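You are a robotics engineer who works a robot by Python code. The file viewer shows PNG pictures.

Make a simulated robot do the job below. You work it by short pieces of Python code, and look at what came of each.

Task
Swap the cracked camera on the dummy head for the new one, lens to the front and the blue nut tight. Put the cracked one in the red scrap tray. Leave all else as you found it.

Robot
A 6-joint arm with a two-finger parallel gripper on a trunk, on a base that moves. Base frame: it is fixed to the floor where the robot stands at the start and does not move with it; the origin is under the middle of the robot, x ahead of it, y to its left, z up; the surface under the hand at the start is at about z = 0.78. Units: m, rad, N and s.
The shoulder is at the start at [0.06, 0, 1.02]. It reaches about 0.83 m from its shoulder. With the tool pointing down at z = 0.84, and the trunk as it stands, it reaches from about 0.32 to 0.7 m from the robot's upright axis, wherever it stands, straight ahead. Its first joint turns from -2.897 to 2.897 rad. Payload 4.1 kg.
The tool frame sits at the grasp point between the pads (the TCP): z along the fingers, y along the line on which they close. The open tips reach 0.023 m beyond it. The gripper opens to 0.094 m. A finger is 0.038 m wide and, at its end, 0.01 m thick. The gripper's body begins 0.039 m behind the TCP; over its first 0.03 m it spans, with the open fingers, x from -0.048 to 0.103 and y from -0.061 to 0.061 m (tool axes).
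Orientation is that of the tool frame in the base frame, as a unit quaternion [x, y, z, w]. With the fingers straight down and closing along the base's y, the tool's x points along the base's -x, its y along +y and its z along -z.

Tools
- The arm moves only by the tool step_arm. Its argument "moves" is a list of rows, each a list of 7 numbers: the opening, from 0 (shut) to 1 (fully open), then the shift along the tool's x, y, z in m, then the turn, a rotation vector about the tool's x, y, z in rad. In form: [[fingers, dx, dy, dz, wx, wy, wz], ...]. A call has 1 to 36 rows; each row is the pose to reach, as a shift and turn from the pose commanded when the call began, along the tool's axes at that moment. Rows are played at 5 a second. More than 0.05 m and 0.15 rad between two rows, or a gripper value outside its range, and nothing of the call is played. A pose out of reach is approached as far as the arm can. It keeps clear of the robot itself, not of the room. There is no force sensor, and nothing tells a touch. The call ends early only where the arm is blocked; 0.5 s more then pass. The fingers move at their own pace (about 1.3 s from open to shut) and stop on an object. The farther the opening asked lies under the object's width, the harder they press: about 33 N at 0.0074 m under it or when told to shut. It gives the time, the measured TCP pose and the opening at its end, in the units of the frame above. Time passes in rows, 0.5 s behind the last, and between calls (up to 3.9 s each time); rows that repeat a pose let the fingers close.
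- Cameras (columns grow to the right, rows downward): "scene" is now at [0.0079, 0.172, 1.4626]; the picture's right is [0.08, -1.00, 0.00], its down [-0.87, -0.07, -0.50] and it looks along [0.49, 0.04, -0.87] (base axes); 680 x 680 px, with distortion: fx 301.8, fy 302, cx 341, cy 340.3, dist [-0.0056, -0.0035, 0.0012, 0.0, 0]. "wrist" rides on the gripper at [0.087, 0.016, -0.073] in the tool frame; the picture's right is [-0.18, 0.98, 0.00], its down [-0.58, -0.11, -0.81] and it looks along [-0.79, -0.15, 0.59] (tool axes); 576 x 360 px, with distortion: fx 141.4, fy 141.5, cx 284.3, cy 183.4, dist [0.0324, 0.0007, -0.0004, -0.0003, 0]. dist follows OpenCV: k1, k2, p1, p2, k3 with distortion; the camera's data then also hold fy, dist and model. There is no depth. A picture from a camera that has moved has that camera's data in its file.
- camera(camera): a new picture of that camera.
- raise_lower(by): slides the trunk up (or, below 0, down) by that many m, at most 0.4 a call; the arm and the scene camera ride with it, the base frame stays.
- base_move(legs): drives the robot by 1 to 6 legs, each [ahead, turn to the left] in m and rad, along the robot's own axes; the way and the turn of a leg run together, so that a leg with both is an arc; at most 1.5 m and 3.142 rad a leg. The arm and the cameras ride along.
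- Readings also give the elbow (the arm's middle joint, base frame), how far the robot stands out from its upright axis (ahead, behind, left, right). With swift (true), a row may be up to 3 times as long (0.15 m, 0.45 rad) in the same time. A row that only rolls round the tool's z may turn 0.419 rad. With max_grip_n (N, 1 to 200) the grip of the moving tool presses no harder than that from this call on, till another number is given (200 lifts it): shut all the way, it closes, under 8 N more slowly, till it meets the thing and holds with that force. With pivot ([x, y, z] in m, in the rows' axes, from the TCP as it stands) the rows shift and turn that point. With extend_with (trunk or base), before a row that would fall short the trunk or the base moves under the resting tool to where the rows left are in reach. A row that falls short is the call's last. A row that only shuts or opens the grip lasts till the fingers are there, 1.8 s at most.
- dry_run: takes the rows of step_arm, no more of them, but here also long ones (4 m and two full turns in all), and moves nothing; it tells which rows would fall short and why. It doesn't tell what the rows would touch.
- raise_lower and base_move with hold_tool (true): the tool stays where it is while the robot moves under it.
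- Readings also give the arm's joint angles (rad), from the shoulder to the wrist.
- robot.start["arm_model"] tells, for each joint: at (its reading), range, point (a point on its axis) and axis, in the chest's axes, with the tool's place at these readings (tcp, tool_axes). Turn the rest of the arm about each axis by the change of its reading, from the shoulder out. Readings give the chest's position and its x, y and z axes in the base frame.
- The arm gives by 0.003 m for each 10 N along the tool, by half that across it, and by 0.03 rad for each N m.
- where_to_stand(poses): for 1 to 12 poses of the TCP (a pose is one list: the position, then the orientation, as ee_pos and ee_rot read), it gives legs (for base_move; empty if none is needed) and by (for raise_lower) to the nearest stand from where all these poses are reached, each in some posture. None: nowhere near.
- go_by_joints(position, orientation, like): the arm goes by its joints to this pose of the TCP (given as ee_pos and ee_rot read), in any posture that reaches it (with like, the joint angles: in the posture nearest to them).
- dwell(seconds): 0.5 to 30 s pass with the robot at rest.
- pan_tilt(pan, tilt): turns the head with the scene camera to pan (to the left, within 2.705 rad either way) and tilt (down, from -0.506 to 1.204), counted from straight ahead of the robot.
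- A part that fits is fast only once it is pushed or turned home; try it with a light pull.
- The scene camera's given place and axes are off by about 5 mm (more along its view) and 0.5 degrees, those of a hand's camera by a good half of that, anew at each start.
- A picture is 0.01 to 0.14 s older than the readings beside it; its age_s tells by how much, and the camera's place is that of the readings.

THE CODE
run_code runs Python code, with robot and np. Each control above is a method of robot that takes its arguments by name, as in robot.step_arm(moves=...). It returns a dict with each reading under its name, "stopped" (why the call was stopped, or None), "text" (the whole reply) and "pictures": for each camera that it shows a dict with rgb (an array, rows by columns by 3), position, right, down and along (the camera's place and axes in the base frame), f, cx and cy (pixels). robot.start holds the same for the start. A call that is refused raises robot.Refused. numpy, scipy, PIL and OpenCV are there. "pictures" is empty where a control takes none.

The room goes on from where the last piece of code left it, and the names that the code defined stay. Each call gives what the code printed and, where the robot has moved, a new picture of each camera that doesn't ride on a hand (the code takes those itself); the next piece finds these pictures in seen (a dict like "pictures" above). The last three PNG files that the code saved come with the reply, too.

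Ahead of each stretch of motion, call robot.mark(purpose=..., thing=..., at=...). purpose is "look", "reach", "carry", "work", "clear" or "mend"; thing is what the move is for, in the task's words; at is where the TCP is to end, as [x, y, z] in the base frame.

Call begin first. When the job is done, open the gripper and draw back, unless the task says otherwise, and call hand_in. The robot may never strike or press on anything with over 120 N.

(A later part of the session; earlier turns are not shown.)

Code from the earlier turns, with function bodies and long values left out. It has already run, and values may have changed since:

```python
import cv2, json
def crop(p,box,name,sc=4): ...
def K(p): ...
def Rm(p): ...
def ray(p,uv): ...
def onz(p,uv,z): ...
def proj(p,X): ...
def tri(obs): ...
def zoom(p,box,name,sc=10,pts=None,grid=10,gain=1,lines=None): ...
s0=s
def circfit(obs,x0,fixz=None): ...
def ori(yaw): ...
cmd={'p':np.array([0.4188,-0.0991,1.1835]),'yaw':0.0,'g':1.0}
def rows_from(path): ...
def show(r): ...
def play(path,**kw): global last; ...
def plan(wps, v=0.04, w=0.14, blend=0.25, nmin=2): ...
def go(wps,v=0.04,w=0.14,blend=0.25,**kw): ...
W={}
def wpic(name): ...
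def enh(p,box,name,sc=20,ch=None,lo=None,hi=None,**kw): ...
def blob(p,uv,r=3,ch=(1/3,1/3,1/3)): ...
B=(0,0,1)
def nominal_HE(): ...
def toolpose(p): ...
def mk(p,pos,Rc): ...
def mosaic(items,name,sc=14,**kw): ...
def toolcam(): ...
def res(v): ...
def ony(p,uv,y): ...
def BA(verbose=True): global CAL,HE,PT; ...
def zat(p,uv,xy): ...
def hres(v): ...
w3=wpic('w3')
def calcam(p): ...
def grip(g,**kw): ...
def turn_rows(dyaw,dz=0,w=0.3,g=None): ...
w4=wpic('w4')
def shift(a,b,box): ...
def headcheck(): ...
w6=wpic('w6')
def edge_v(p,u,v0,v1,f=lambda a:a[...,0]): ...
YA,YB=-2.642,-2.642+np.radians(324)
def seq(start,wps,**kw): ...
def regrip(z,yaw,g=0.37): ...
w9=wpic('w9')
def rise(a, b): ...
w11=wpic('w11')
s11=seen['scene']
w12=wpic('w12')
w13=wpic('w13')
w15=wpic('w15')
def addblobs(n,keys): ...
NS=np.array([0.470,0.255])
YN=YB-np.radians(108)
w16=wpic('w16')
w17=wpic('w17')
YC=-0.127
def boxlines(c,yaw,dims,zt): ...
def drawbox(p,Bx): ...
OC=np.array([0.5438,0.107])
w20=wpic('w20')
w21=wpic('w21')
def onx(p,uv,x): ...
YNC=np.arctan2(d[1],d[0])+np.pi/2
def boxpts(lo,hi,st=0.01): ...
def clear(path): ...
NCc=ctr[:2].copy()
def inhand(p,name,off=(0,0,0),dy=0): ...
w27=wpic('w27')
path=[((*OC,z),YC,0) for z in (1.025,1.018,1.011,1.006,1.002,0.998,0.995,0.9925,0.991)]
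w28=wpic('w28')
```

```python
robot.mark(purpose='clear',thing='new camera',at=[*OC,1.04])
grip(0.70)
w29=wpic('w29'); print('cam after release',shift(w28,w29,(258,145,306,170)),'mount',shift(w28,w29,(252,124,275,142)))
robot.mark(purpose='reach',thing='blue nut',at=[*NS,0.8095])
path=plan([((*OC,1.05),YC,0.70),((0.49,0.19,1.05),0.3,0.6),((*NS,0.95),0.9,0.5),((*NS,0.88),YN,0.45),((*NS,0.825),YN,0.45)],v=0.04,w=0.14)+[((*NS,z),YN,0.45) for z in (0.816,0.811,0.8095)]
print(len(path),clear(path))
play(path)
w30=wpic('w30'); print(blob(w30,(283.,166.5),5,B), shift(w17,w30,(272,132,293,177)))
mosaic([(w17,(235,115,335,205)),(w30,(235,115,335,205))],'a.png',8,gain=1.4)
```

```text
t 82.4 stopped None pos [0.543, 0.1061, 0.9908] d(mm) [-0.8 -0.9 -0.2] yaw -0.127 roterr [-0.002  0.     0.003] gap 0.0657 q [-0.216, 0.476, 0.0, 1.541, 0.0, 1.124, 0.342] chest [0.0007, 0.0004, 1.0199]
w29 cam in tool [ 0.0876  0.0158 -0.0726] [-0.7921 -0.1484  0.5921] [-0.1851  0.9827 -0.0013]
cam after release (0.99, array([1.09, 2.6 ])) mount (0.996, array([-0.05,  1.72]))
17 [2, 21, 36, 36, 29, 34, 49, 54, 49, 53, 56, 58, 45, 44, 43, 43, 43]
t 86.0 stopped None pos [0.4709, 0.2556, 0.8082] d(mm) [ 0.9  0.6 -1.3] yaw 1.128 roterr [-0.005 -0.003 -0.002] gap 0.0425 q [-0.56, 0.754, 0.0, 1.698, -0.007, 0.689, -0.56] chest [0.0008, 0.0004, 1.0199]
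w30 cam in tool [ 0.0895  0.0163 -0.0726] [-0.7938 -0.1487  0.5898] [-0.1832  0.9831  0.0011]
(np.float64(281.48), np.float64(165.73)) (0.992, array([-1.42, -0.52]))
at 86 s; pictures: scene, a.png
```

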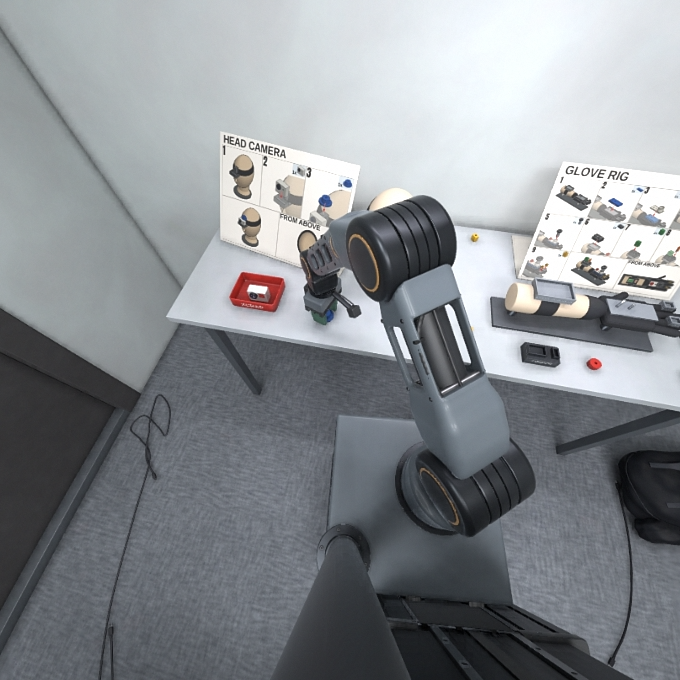

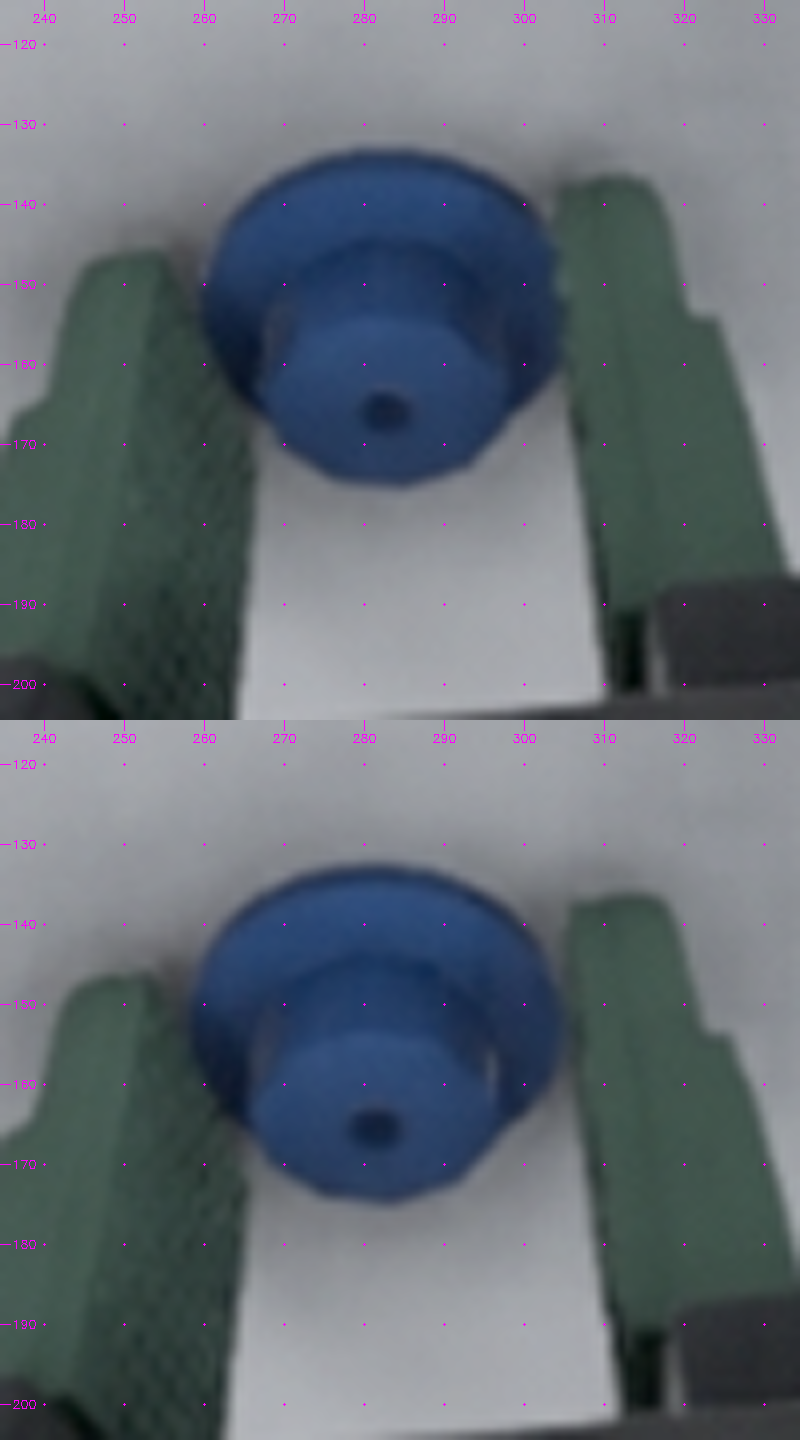

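```python
from scipy.ndimage import map_coordinates
def blueness(p):
    a=p['rgb'].astype(float); return (a[...,2]-a[...,0])/(a.sum(2)+30)
def edgepts(p,curve,nrm,f,rng=2.5):
    out=[]
    for c,n in zip(curve,nrm):
        t=np.linspace(-rng,rng,51); s=map_coordinates(f,[c[1]+t*n[1],c[0]+t*n[0]],order=3); g=np.abs(np.gradient(s)); i=g.argmax()
        w_=np.clip(g-.5*g[i],0,None); out.append(c+n*(w_@t)/w_.sum())
    return np.array(out)
tc=toolcam()
def nutmodel(v,p=None):
    a=np.linspace(0,2*np.pi,73); fl=np.c_[v[0]+.0217*np.cos(a),v[1]+.0217*np.sin(a),np.full(73,v[2]+.0138)]
    fb=fl+[0,0,.0035]
    b=np.radians(np.arange(11)*36); kn=np.c_[v[0]+.0138*np.cos(b),v[1]+.0138*np.sin(b),np.full(11,v[2])]
    ho=np.c_[v[0]+.0033*np.cos(a),v[1]+.0033*np.sin(a),np.full(73,v[2])]
    return [proj(tc,x) for x in (fl,fb,kn,ho)]
def ecc(a,b,box,mode=cv2.MOTION_AFFINE,f=None):
    x0,y0,x1,y1=box; f=f or (lambda p:cv2.cvtColor(p['rgb'],cv2.COLOR_RGB2GRAY))
    A=f(a).astype(np.float32);Bb=f(b).astype(np.float32); M=np.array([[1,0,x0],[0,1,y0]],np.float32)
    cc,M=cv2.findTransformECC(A[y0:y1,x0:x1],Bb,M,mode,(3,200,1e-7),None,1); return round(cc,3),M[:,:2].round(4),(M@[(x1-x0)/2,(y1-y0)/2,1]-[(x0+x1)/2,(y0+y1)/2]).round(2)
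print(ecc(w17,w30,(266,129,300,179))); print(ecc(w16,w30,(272,129,293,179))); print(ecc(w16,w17,(272,129,293,179)))
for p,n in ((w3,'w3'),(w4,'w4'),(w15,'w15'),(w16,'w16'),(w17,'w17'),(w30,'w30')):
    f=lambda a:a[...,2]-a[...,0]
    print(n,'near rim',np.mean([edge_v(p,u,128,139,f) for u in (281,282,283,284)]).round(2),'far rim',np.mean([edge_v(p,u,171,181,f) for u in (282,283,284,285)]).round(2))
for d in ([.001,0,0],[0,.001,0],[0,0,.001]):
    print(d,[ (proj(tc,np.array(X)+d)-proj(tc,X))[0].round(2) for X in ([.0217,0,.0295],[0,0,.012],[-.0138,0,.012])])
zoom(w30,(250,122,315,187),'a.png',14,gain=1.3,lines=nutmodel([0,0,.0122]))
zoom(w3,(250,122,315,187),'b.png',14,gain=1.5,lines=nutmodel([0,0,.0122]))
```

```text
(0.995, array([[ 1.0019,  0.0256],
       [-0.0113,  1.0057]], dtype=float32), array([-1.54, -0.47]))
(0.977, array([[ 0.9748, -0.1235],
       [ 0.125 ,  0.9965]], dtype=float32), array([-0.39, -0.81]))
(0.978, array([[ 0.9495, -0.058 ],
       [ 0.0632,  0.9982]], dtype=float32), array([ 0.61, -0.37]))
w3 near rim 134.24 far rim 176.22
w4 near rim 134.11 far rim 176.39
w15 near rim 133.42 far rim 176.48
w16 near rim 134.39 far rim 175.21
w17 near rim 134.14 far rim 175.17
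w30 near rim 133.92 far rim 174.6
[0.001, 0, 0] [array([-0.27, -1.07]), array([-0.22, -0.78]), array([-0.19, -0.66])]
[0, 0.001, 0] [array([ 1.19, -0.2 ]), array([ 1.13, -0.15]), array([ 1.04, -0.13])]
[0, 0, 0.001] [array([ 0.03, -0.72]), array([ 0.  , -0.84]), array([-0.01, -0.81])]
at 86 s; pictures: a.png, b.png
```

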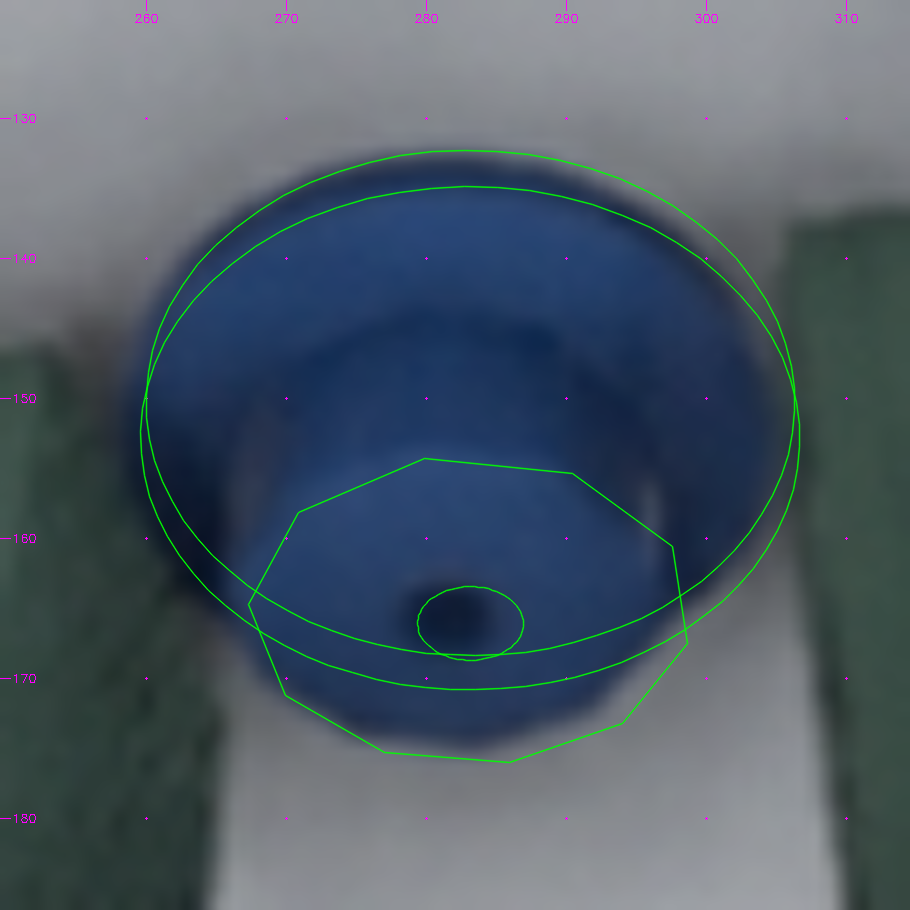

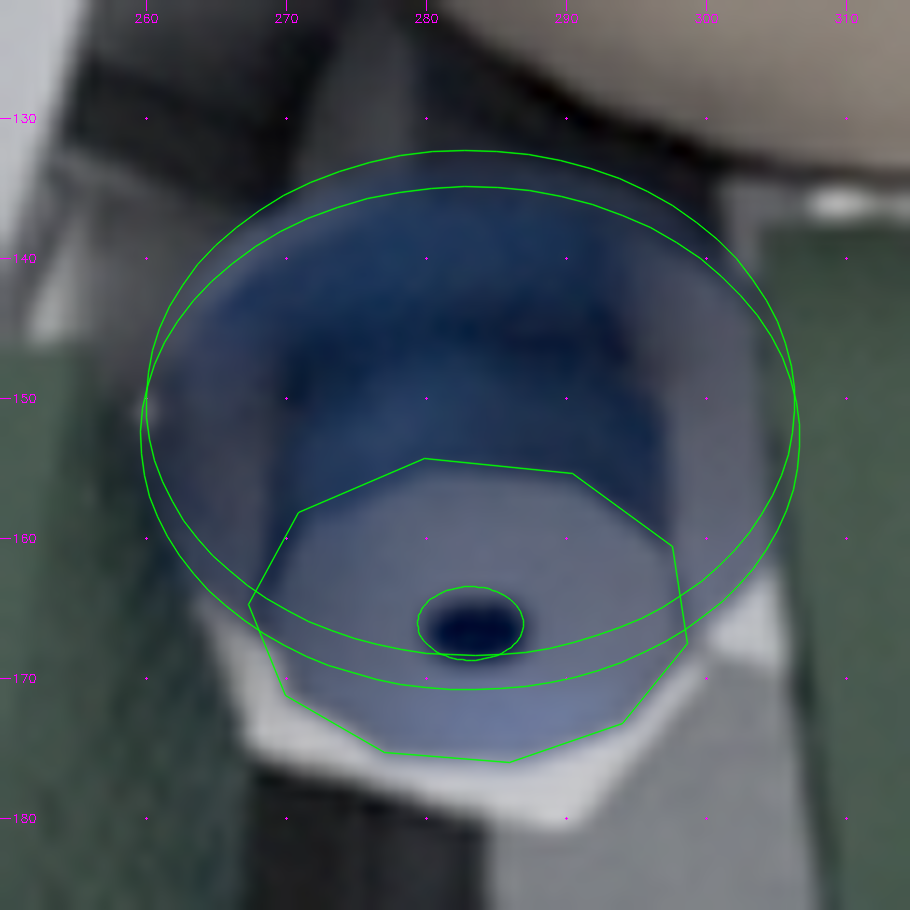

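```python
p=cmd['p']+ori(YN).apply([0.0006,-0.001,0.0003])
play([(p,YN,0.36),(p,YN,0.0)])
w31=wpic('w31'); print(ecc(w16,w31,(272,129,293,179),cv2.MOTION_TRANSLATION))
XY=np.array([0.5676,0.104])
robot.mark(purpose='carry',thing='blue nut',at=[*XY,1.023])
path=plan([((*p[:2],0.90),YN,0),((0.48,0.235,1.06),YB-1.1,0),((*XY,1.07),YB-0.1,0),((*XY,1.045),YB,0)],v=0.04,w=0.14)+[((*XY,1.037),YB,0),((*XY,1.034),YB,0)]
print(len(path),clear(path))
play(path)
w32=wpic('w32'); print(blob(w32,(283.,166.5),5,B), ecc(w15,w32,(272,129,293,179),cv2.MOTION_TRANSLATION))
c32=calcam(w32)
mosaic([(w15,(235,105,335,195)),(w32,(235,105,335,195))],'a.png',8,gain=1.6)
```

```text
t 87.1 stopped None pos [0.4717, 0.2551, 0.8084] d(mm) [ 1.1  1.1 -0.8] yaw 1.128 roterr [-0.005 -0.003 -0.002] gap 0.0269 q [-0.557, 0.756, 0.0, 1.695, -0.007, 0.689, -0.564] chest [0.0008, 0.0004, 1.0199]
w31 cam in tool [ 0.0886  0.0167 -0.0713] [-0.7938 -0.1488  0.5897] [-1.837e-01  9.830e-01  5.000e-04]
(0.993, array([[1., 0.],
       [0., 1.]], dtype=float32), array([ 0.03, -0.45]))
19 [42, 50, 57, 60, 67, 70, 81, 80, 73, 65, 56, 52, 53, 53, 47, 36, 27, 21, 19]
t 91.3 stopped None pos [0.567, 0.1043, 1.0338] d(mm) [-0.6  0.3 -0.2] yaw 3.013 roterr [-0.    -0.    -0.003] gap 0.0269 q [-0.202, 0.513, 0.0, 1.353, 0.002, 1.276, -2.808] chest [0.0009, 0.0004, 1.0199]
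w32 cam in tool [ 0.0879  0.018  -0.0719] [-0.7925 -0.1488  0.5913] [-1.84e-01  9.83e-01  9.00e-04]
(np.float64(282.85), np.float64(165.65)) (0.964, array([[1., 0.],
       [0., 1.]], dtype=float32), array([-0.34, -0.78]))
at 91 s; pictures: scene, a.png
```

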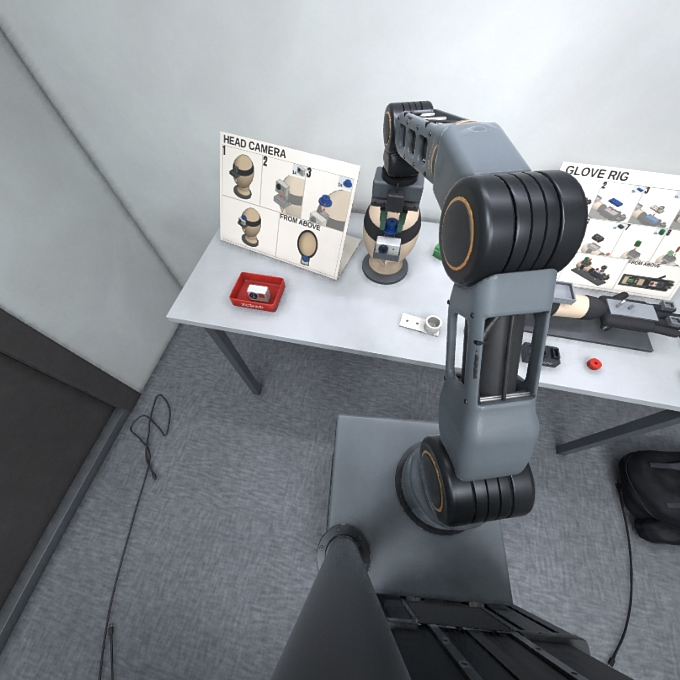

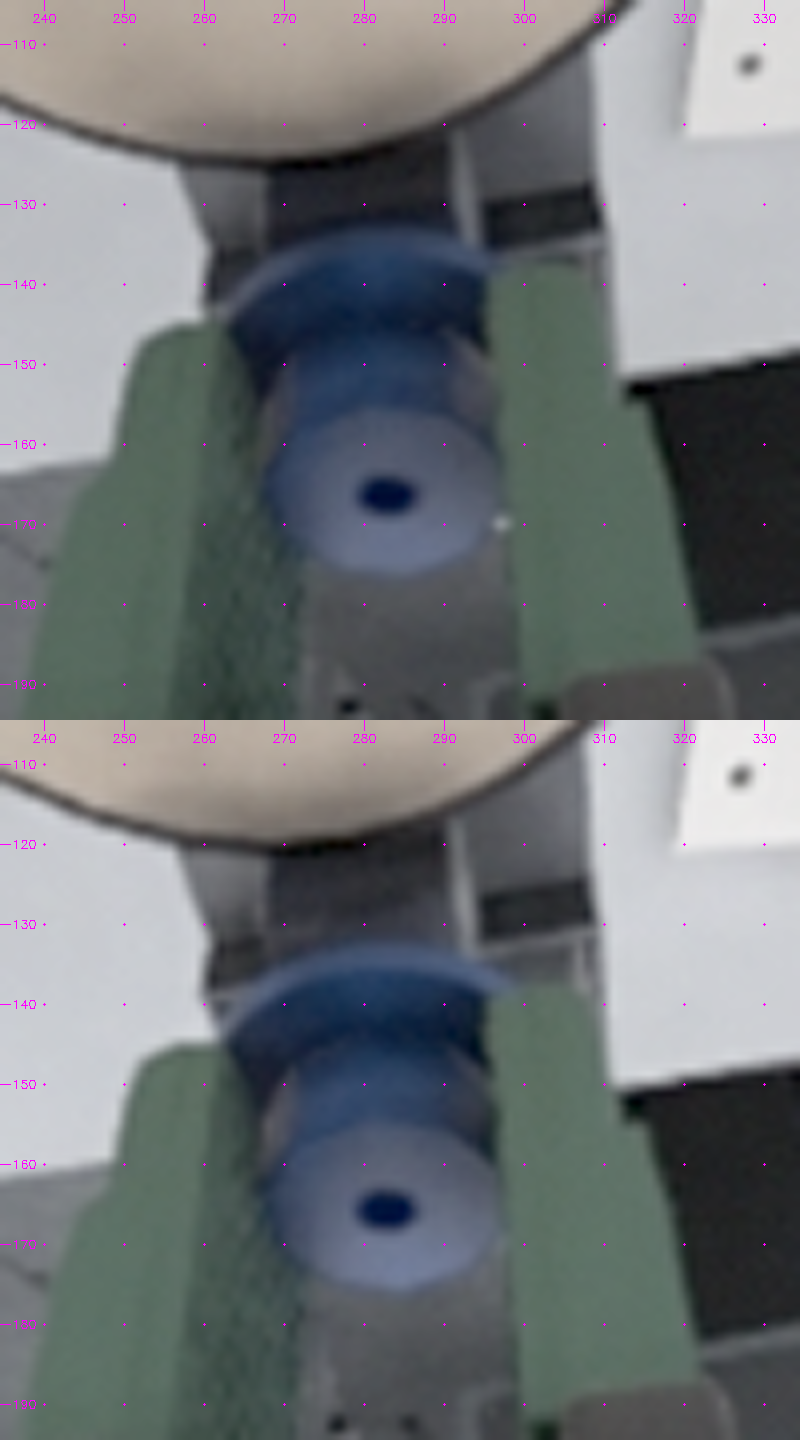

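```python
play([((*XY,z),YB,0) for z in (1.031,1.028,1.0255,1.023,1.021)])
w33=wpic('w33'); print(blob(w33,(283.,166.5),5,B))
fh=lambda p: np.mean([edge_v(p,u,116,133) for u in range(262,280,2)])
for n in ('w6','w9','w11','w13','w15','w32','w33'): print(n,fh(W[n]).round(2),blob(W[n],(283.,166.3),5,B),(blob(W[n],(283.,166.3),5,B)[1]-fh(W[n])).round(2))
mosaic([(w13,(235,105,335,195)),(w33,(235,105,335,195))],'a.png',8,gain=1.6)
```

```text
t 92.4 stopped None pos [0.567, 0.1045, 1.0234] d(mm) [-0.6  0.5  2.4] yaw 3.013 roterr [ 0.002 -0.    -0.003] gap 0.0269 q [-0.202, 0.522, 0.0, 1.372, 0.003, 1.248, -2.806] chest [0.0004, 0.0003, 1.0201]
w33 cam in tool [ 0.0868  0.0172 -0.0729] [-0.7943 -0.1485  0.5891] [-1.837e-01  9.829e-01  2.000e-04]
(np.float64(282.86), np.float64(165.64))
w6 125.12 (np.float64(283.08), np.float64(166.35)) 41.23
w9 124.42 (np.float64(283.15), np.float64(165.88)) 41.46
w11 124.57 (np.float64(283.06), np.float64(167.16)) 42.59
w13 123.25 (np.float64(283.17), np.float64(166.69)) 43.44
w15 122.17 (np.float64(283.02), np.float64(166.31)) 44.14
w32 118.76 (np.float64(282.85), np.float64(165.65)) 46.89
w33 122.31 (np.float64(282.86), np.float64(165.64)) 43.33
at 92 s; pictures: scene, a.png
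```

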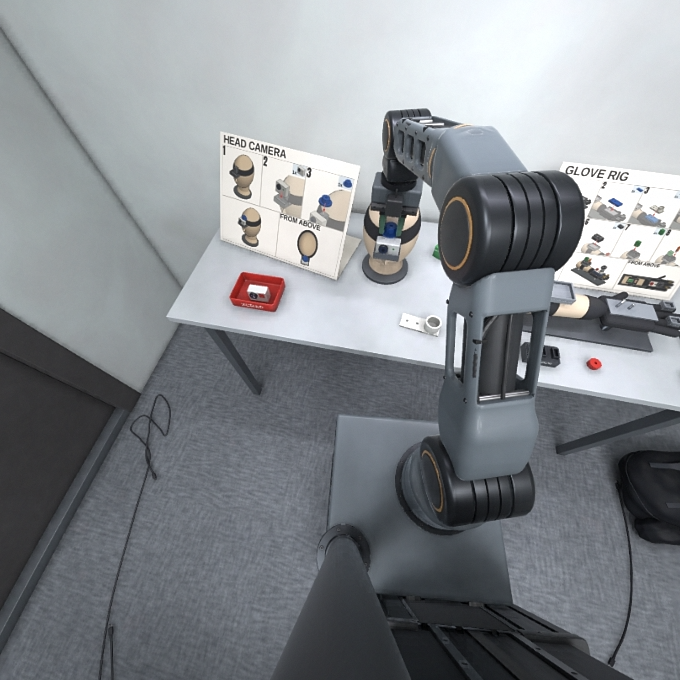

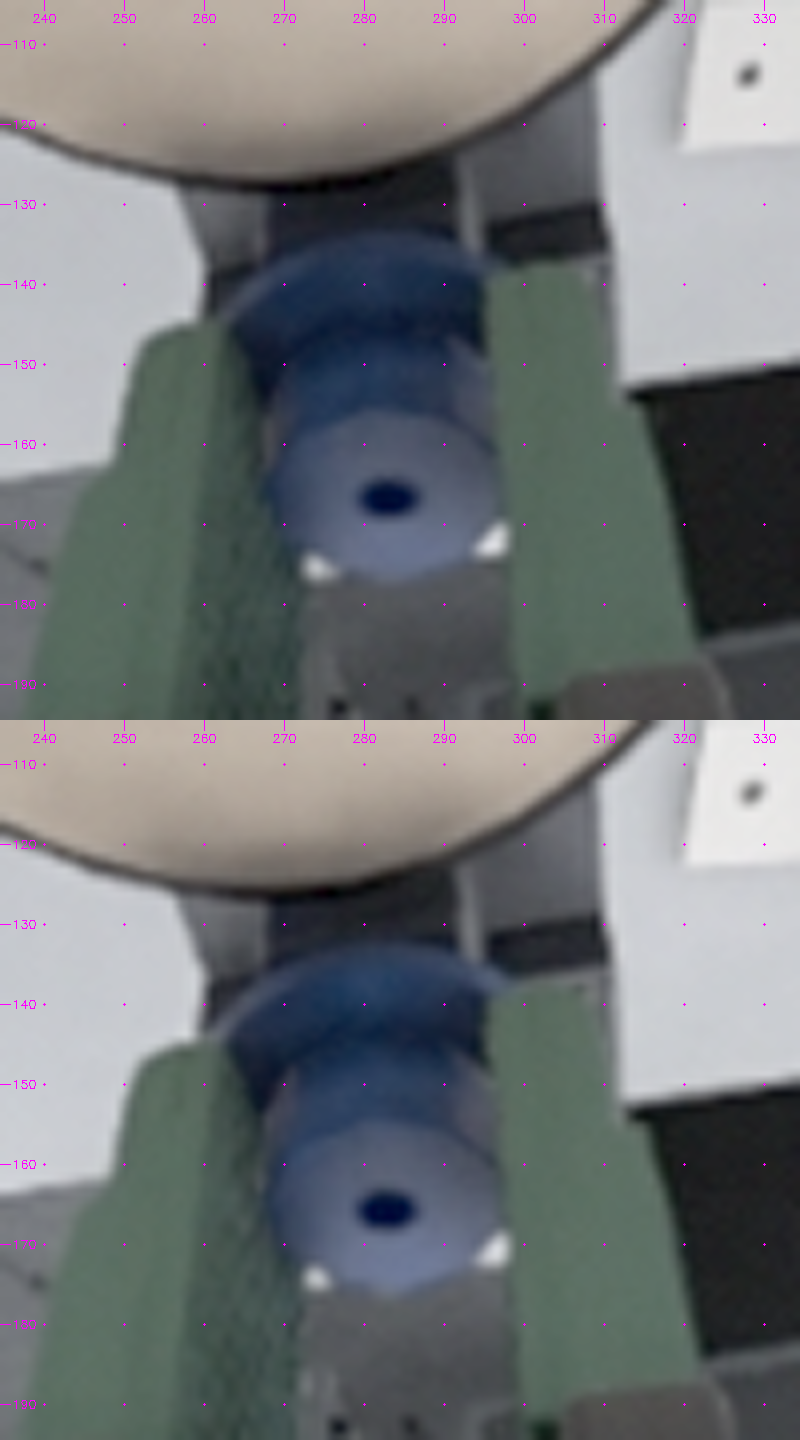

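```python
robot.mark(purpose='work',thing='blue nut',at=[*XY,1.018])
play(turn_rows(YA-YB,-0.001,0.33))
w34=wpic('w34')
def gauge(p):
    # nut height gauge at yaw YA: nut's hole against the head band and the camera's corner
    f=np.mean([edge_v(p,u,127,139) for u in range(322,334,2)]); b=blob(p,(283.,166.3),5,B)
    return b, shift(w4,p,(250,122,280,138))[1], round(b[1]-shift(w4,p,(250,122,280,138))[1][1],2)
for n in ('w4','w8','w10','w12','w14','w34'): print(n,gauge(W[n]))
mosaic([(w12,(235,115,335,205)),(w34,(235,115,335,205))],'a.png',8,gain=1.6)
```

```text
t 96.5 stopped None pos [0.5679, 0.1047, 1.0227] d(mm) [0.3 0.7 2.7] yaw -2.642 roterr [0.    0.    0.002] gap 0.0269 q [-0.202, 0.522, 0.0, 1.375, 0.0, 1.244, 2.843] chest [0.0005, 0.0003, 1.0199]
w34 cam in tool [ 0.0863  0.0174 -0.072 ] [-0.7928 -0.1477  0.5914] [-0.1841  0.9829 -0.0012]
w4 ((np.float64(282.76), np.float64(166.59)), array([0., 0.]), np.float64(166.59))
w8 ((np.float64(282.79), np.float64(166.26)), array([ 0.76, -0.71]), np.float64(166.97))
w10 ((np.float64(282.68), np.float64(167.05)), array([ 0.57, -0.62]), np.float64(167.67))
w12 ((np.float64(282.75), np.float64(166.96)), array([ 0.68, -0.9 ]), np.float64(167.86))
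w14 ((np.float64(282.75), np.float64(166.49)), array([ 0.49, -1.81]), np.float64(168.3))
w34 ((np.float64(282.7), np.float64(165.85)), array([ 0.51, -2.33]), np.float64(168.18))
at 96 s; pictures: scene, a.png
```

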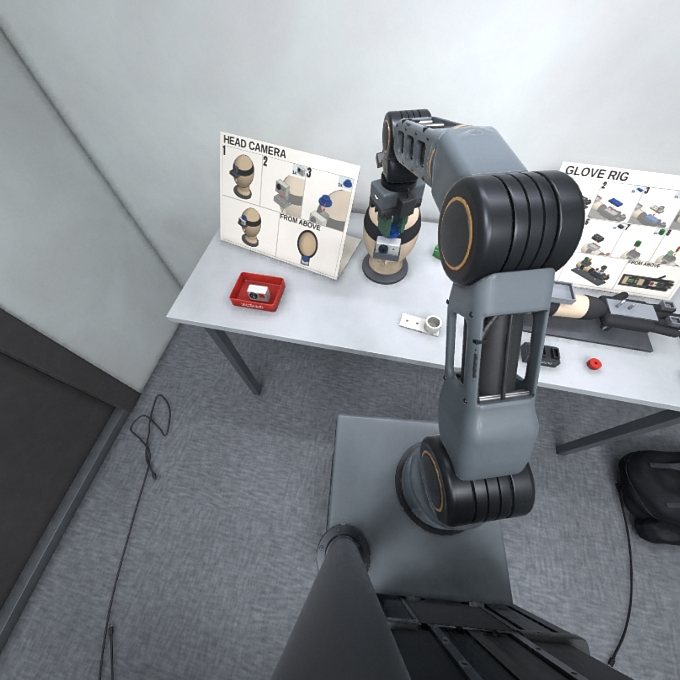

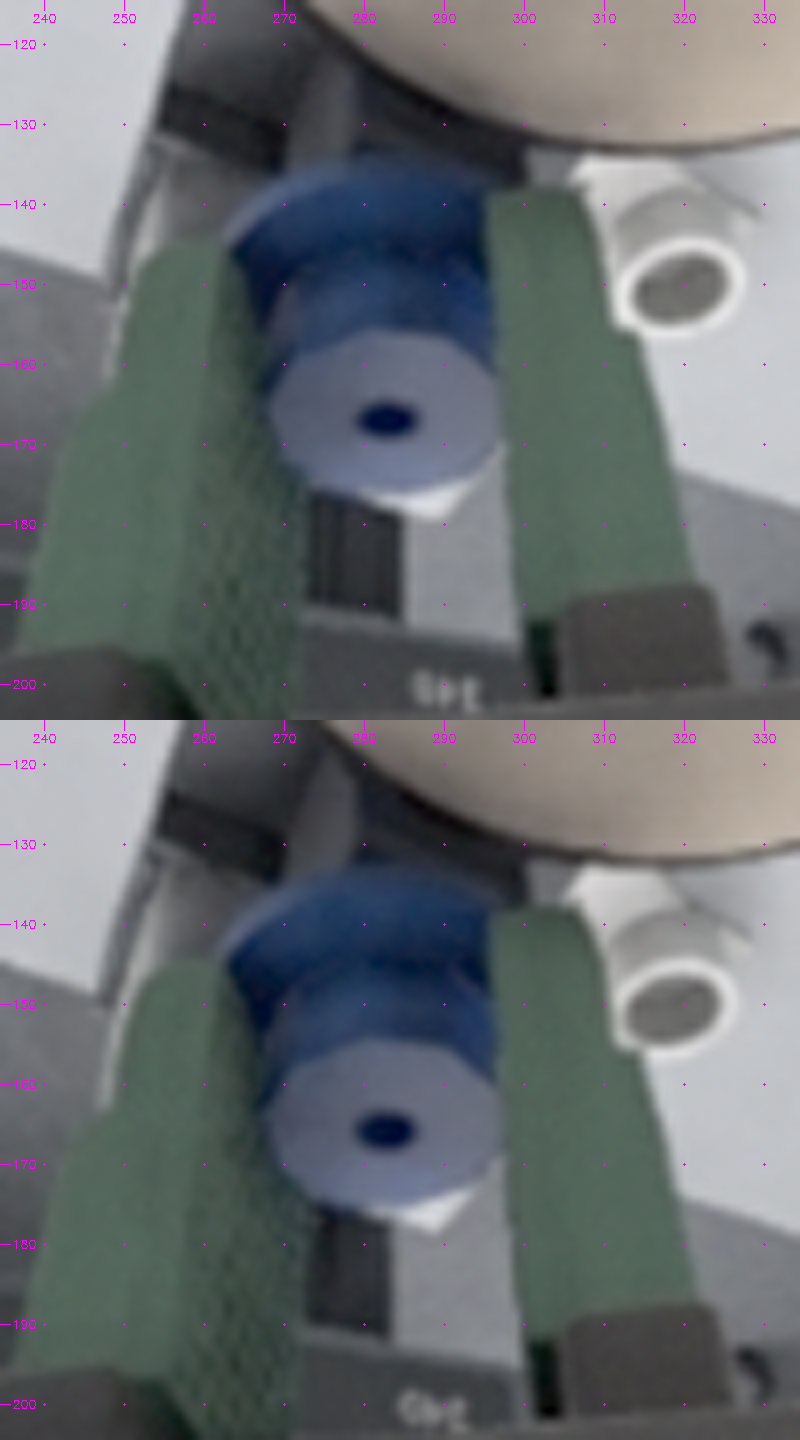

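```python
def sgauge():
    s=robot.camera(camera='scene')['pictures']['scene']; d=shift(s0,s,(358,262,412,288))[1]
    return np.mean([edge_v(s,u,233,243) for u in range(386,393)]).round(2), d, s
regrip(1.0215,YB)
w35=wpic('w35'); b=blob(w35,(283.,166.3),5,B); print(b,b[1]-fh(w35)); g=sgauge(); print(g[:2])
mosaic([(w11,(235,105,335,195)),(w35,(235,105,335,195))],'a.png',8,gain=1.6)
mosaic([(s11,(370,210,410,262)),(g[2],(370,210,410,262))],'b.png',12,gain=1.2)
```

```text
t 101.5 stopped None pos [0.5678, 0.1045, 1.0208] d(mm) [ 0.2  0.5 -0.7] yaw 3.013 roterr [0.    0.004 0.001] gap 0.0264 q [-0.202, 0.525, 0.0, 1.372, 0.0, 1.246, -2.812] chest [0.0008, 0.0005, 1.0199]
w35 cam in tool [ 0.0876  0.0166 -0.0743] [-0.7916 -0.1477  0.5929] [-0.1826  0.9832  0.0014]
(np.float64(283.23), np.float64(166.9)) 42.95000000000002
(np.float64(237.87), array([ 0.05, -0.02]))
at 102 s; pictures: scene, a.png, b.png
```

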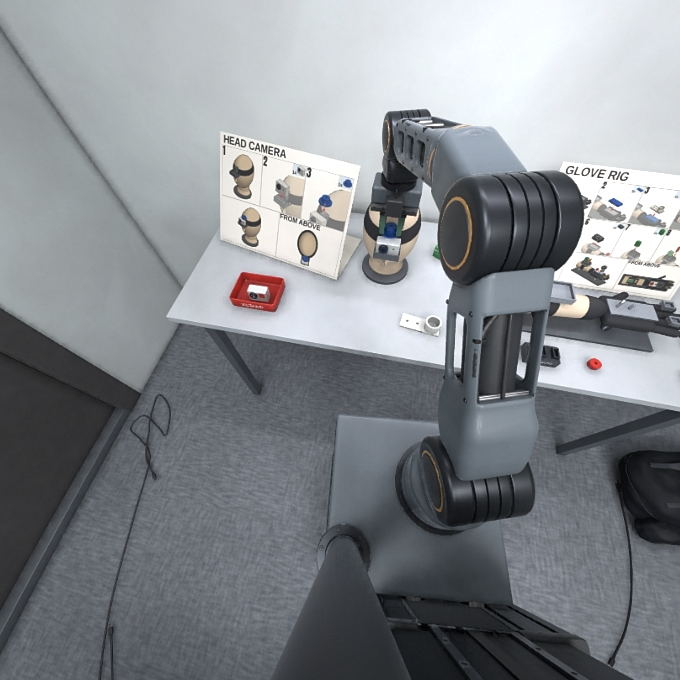

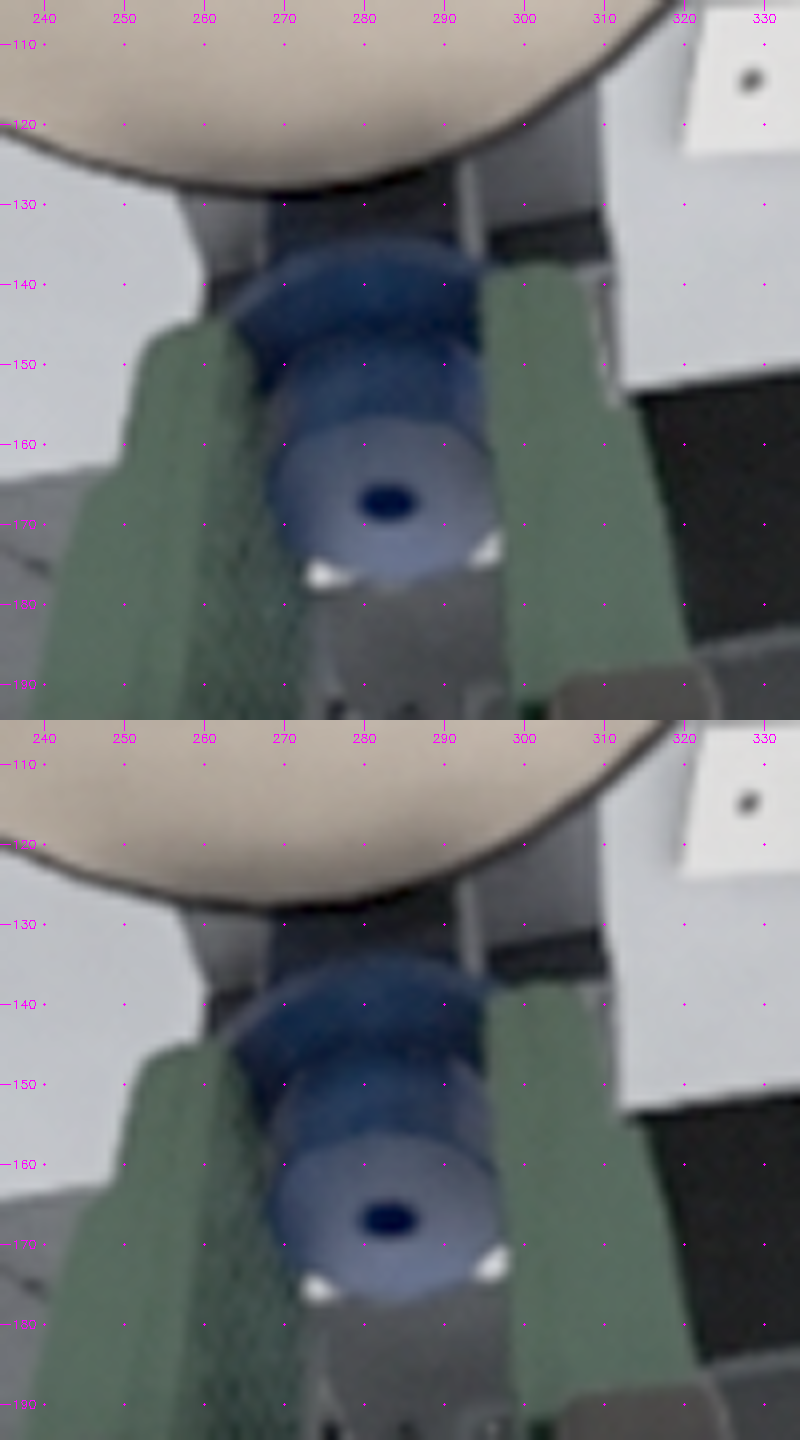

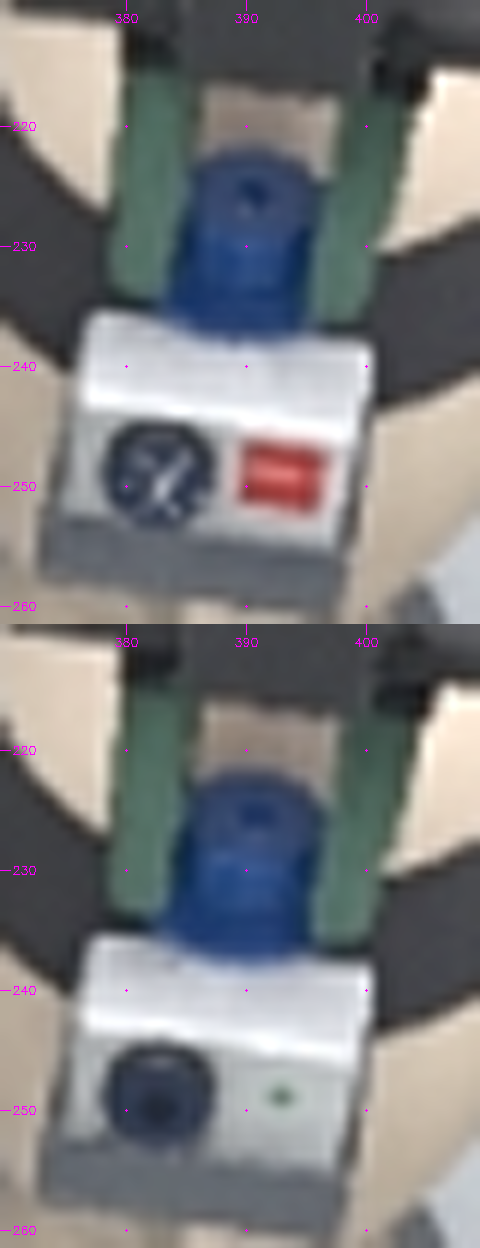

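```python
def stroke(dz=-0.0028,dyaw=None,w=0.33):
    p=cmd['p'].copy(); y=cmd['yaw']; dyaw=YA-y if dyaw is None else dyaw
    path=plan([(p+[0,0,dz],y+dyaw,0)],w=w); n=len(path)
    path=[(p+[0,0,dz*min(1,(i+1)/4)*.65+dz*.35*(i+1)/n],yy,g) for i,(pp,yy,g) in enumerate(path)]
    return play(path)
try: stroke()
except robot.Refused as e:
    print(e); play(turn_rows(YA-YB,-0.0028,0.33))
w36=wpic('w36'); print(gauge(w36))
regrip(1.0205,YB)
w37=wpic('w37'); b=blob(w37,(283.,166.3),5,B); print(b,b[1]-fh(w37)); g=sgauge(); print(g[:2])
mosaic([(w9,(235,105,335,195)),(w37,(235,105,335,195))],'a.png',8,gain=1.6)
```

```text
t 105.7 stopped None pos [0.5693, 0.1044, 1.0193] d(mm) [1.7 0.4 0.6] yaw -2.642 roterr [ 0.002 -0.001 -0.004] gap 0.0262 q [-0.202, 0.525, 0.0, 1.374, 0.0, 1.241, 2.85] chest [0.0006, 0.0005, 1.02]
w36 cam in tool [ 0.0854  0.0158 -0.0737] [-0.7928 -0.1476  0.5913] [-0.1844  0.9829 -0.002 ]
((np.float64(282.74), np.float64(167.01)), array([ 0.73, -0.75]), np.float64(167.76))
t 111.3 stopped None pos [0.5678, 0.1052, 1.0203] d(mm) [ 0.2  1.2 -0.2] yaw 3.013 roterr [-0.002 -0.002  0.003] gap 0.0249 q [-0.204, 0.522, 0.0, 1.379, -0.002, 1.239, -2.808] chest [0.0009, 0.0006, 1.0199]
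w37 cam in tool [ 0.0877  0.0182 -0.0721] [-0.7928 -0.1503  0.5905] [-1.862e-01  9.825e-01 -1.000e-04]
(np.float64(283.1), np.float64(166.88)) 42.63444444444444
(np.float64(238.15), array([ 0.14, -0.01]))
at 111 s; pictures: scene, a.png
```

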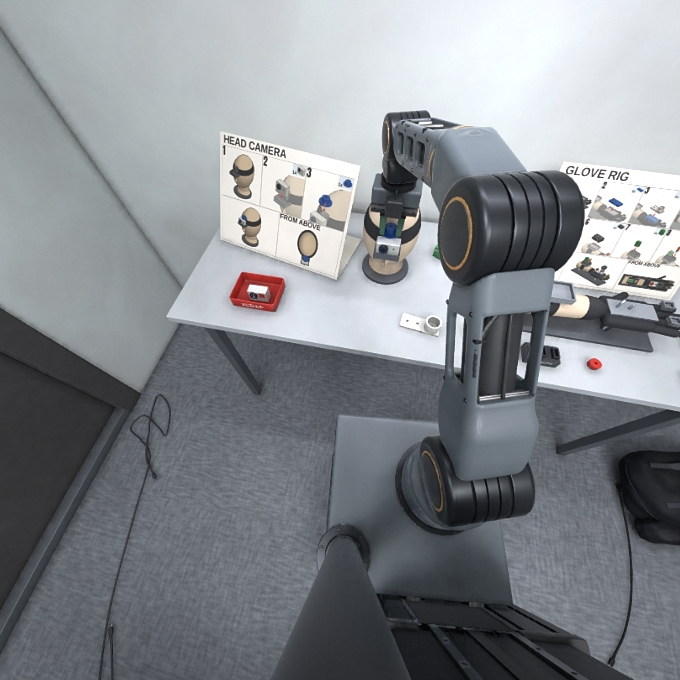

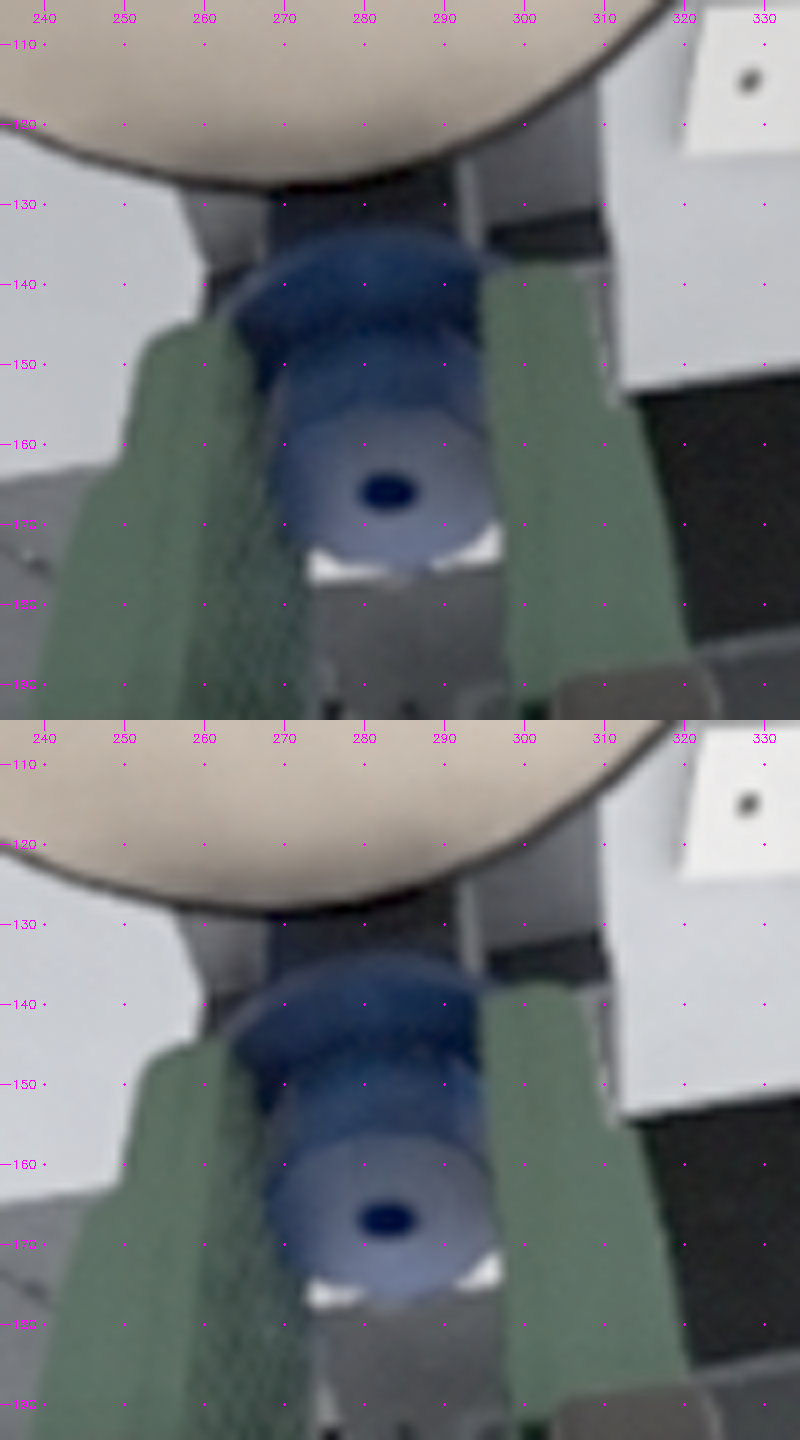

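```python
stroke(-0.0022)
w38=wpic('w38'); print(gauge(w38))
regrip(1.0196,YB)
w39=wpic('w39'); b=blob(w39,(283.,166.3),5,B); print(b,b[1]-fh(w39)); g=sgauge(); print(g[:2])
mosaic([(w6,(235,105,335,195)),(w39,(235,105,335,195))],'a.png',8,gain=1.6)
```

```text
t 115.5 stopped None pos [0.5668, 0.1046, 1.0188] d(mm) [-0.8  0.6  0.5] yaw -2.642 roterr [ 0.    -0.002 -0.   ] gap 0.0249 q [-0.204, 0.524, 0.0, 1.381, -0.002, 1.236, 2.847] chest [0.0007, 0.0004, 1.0199]
w38 cam in tool [ 0.0866  0.0162 -0.0727] [-0.793  -0.1472  0.5909] [-0.1843  0.9829 -0.0026]
((np.float64(282.73), np.float64(167.07)), array([ 0.37, -0.29]), np.float64(167.36))
t 120.4 stopped None pos [0.567, 0.1046, 1.0183] d(mm) [-0.6  0.6 -1.3] yaw 3.013 roterr [-0.002  0.002  0.001] gap 0.026 q [-0.202, 0.527, 0.0, 1.377, 0.0, 1.239, -2.81] chest [0.0008, 0.0005, 1.0199]
w39 cam in tool [ 0.0876  0.0177 -0.0733] [-0.7924 -0.1477  0.5919] [-1.830e-01  9.831e-01  4.000e-04]
(np.float64(283.09), np.float64(167.4)) 42.15555555555555
(np.float64(238.44), array([0.06, 0.01]))
at 120 s; pictures: scene, a.png
```

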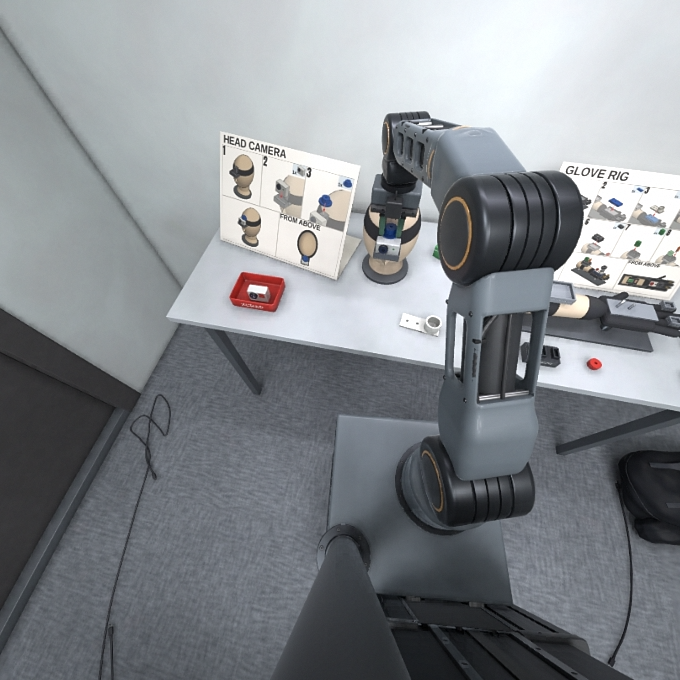

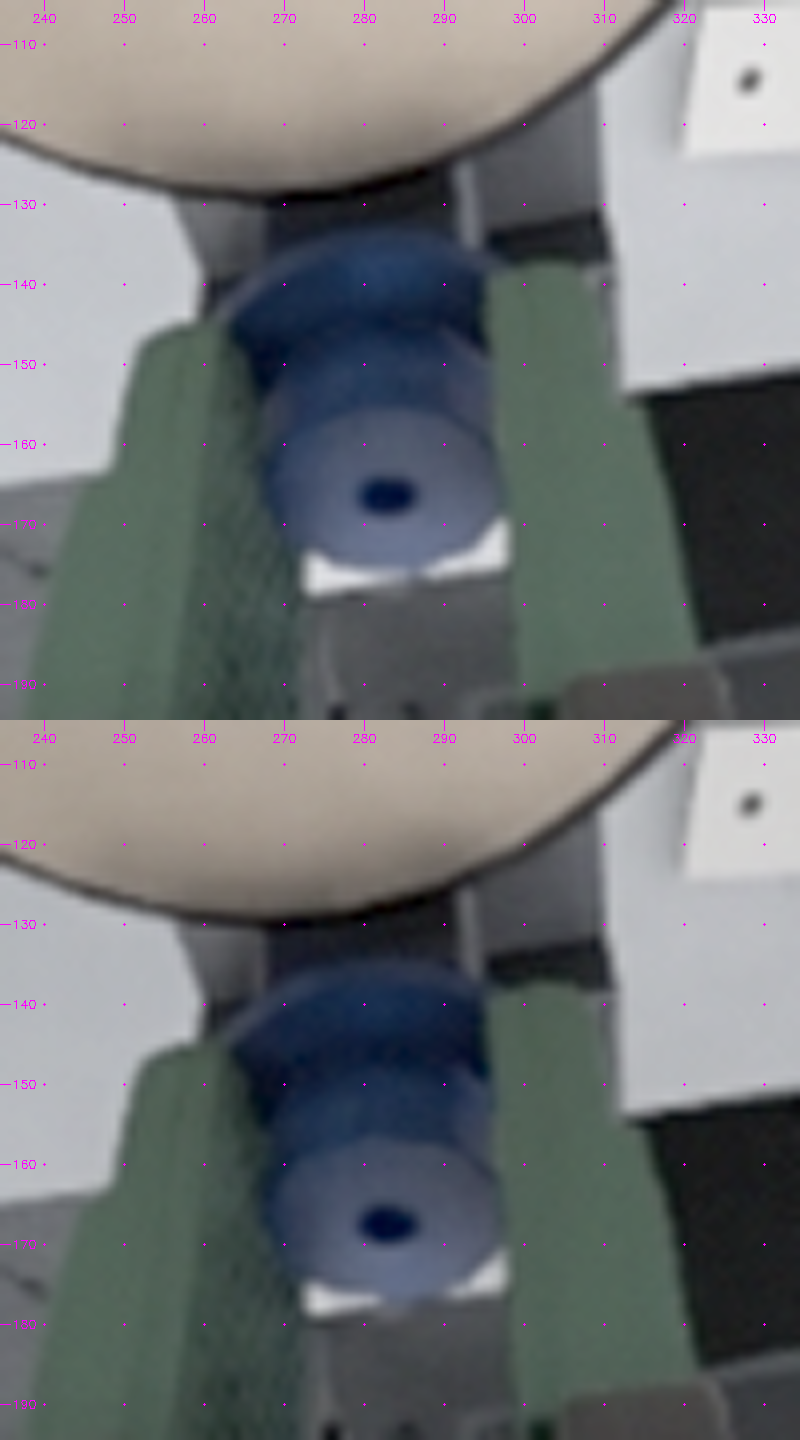

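```python
stroke(-0.002,w=0.30)
w40=wpic('w40'); print(gauge(w40))
mosaic([(w4,(235,115,335,205)),(w40,(235,115,335,205))],'a.png',8,gain=1.6)
```

```text
t 125.0 stopped None pos [0.5679, 0.1044, 1.0178] d(mm) [0.3 0.4 0.2] yaw -2.642 roterr [-0.002 -0.    -0.   ] gap 0.0261 q [-0.204, 0.527, 0.0, 1.381, -0.002, 1.236, 2.845] chest [0.0008, 0.0003, 1.0199]
w40 cam in tool [ 0.0861  0.0168 -0.0725] [-0.7937 -0.1483  0.5899] [-0.1836  0.983  -0.    ]
((np.float64(282.76), np.float64(167.58)), array([0.19, 0.45]), np.float64(167.13))
at 125 s; pictures: scene, a.png
```

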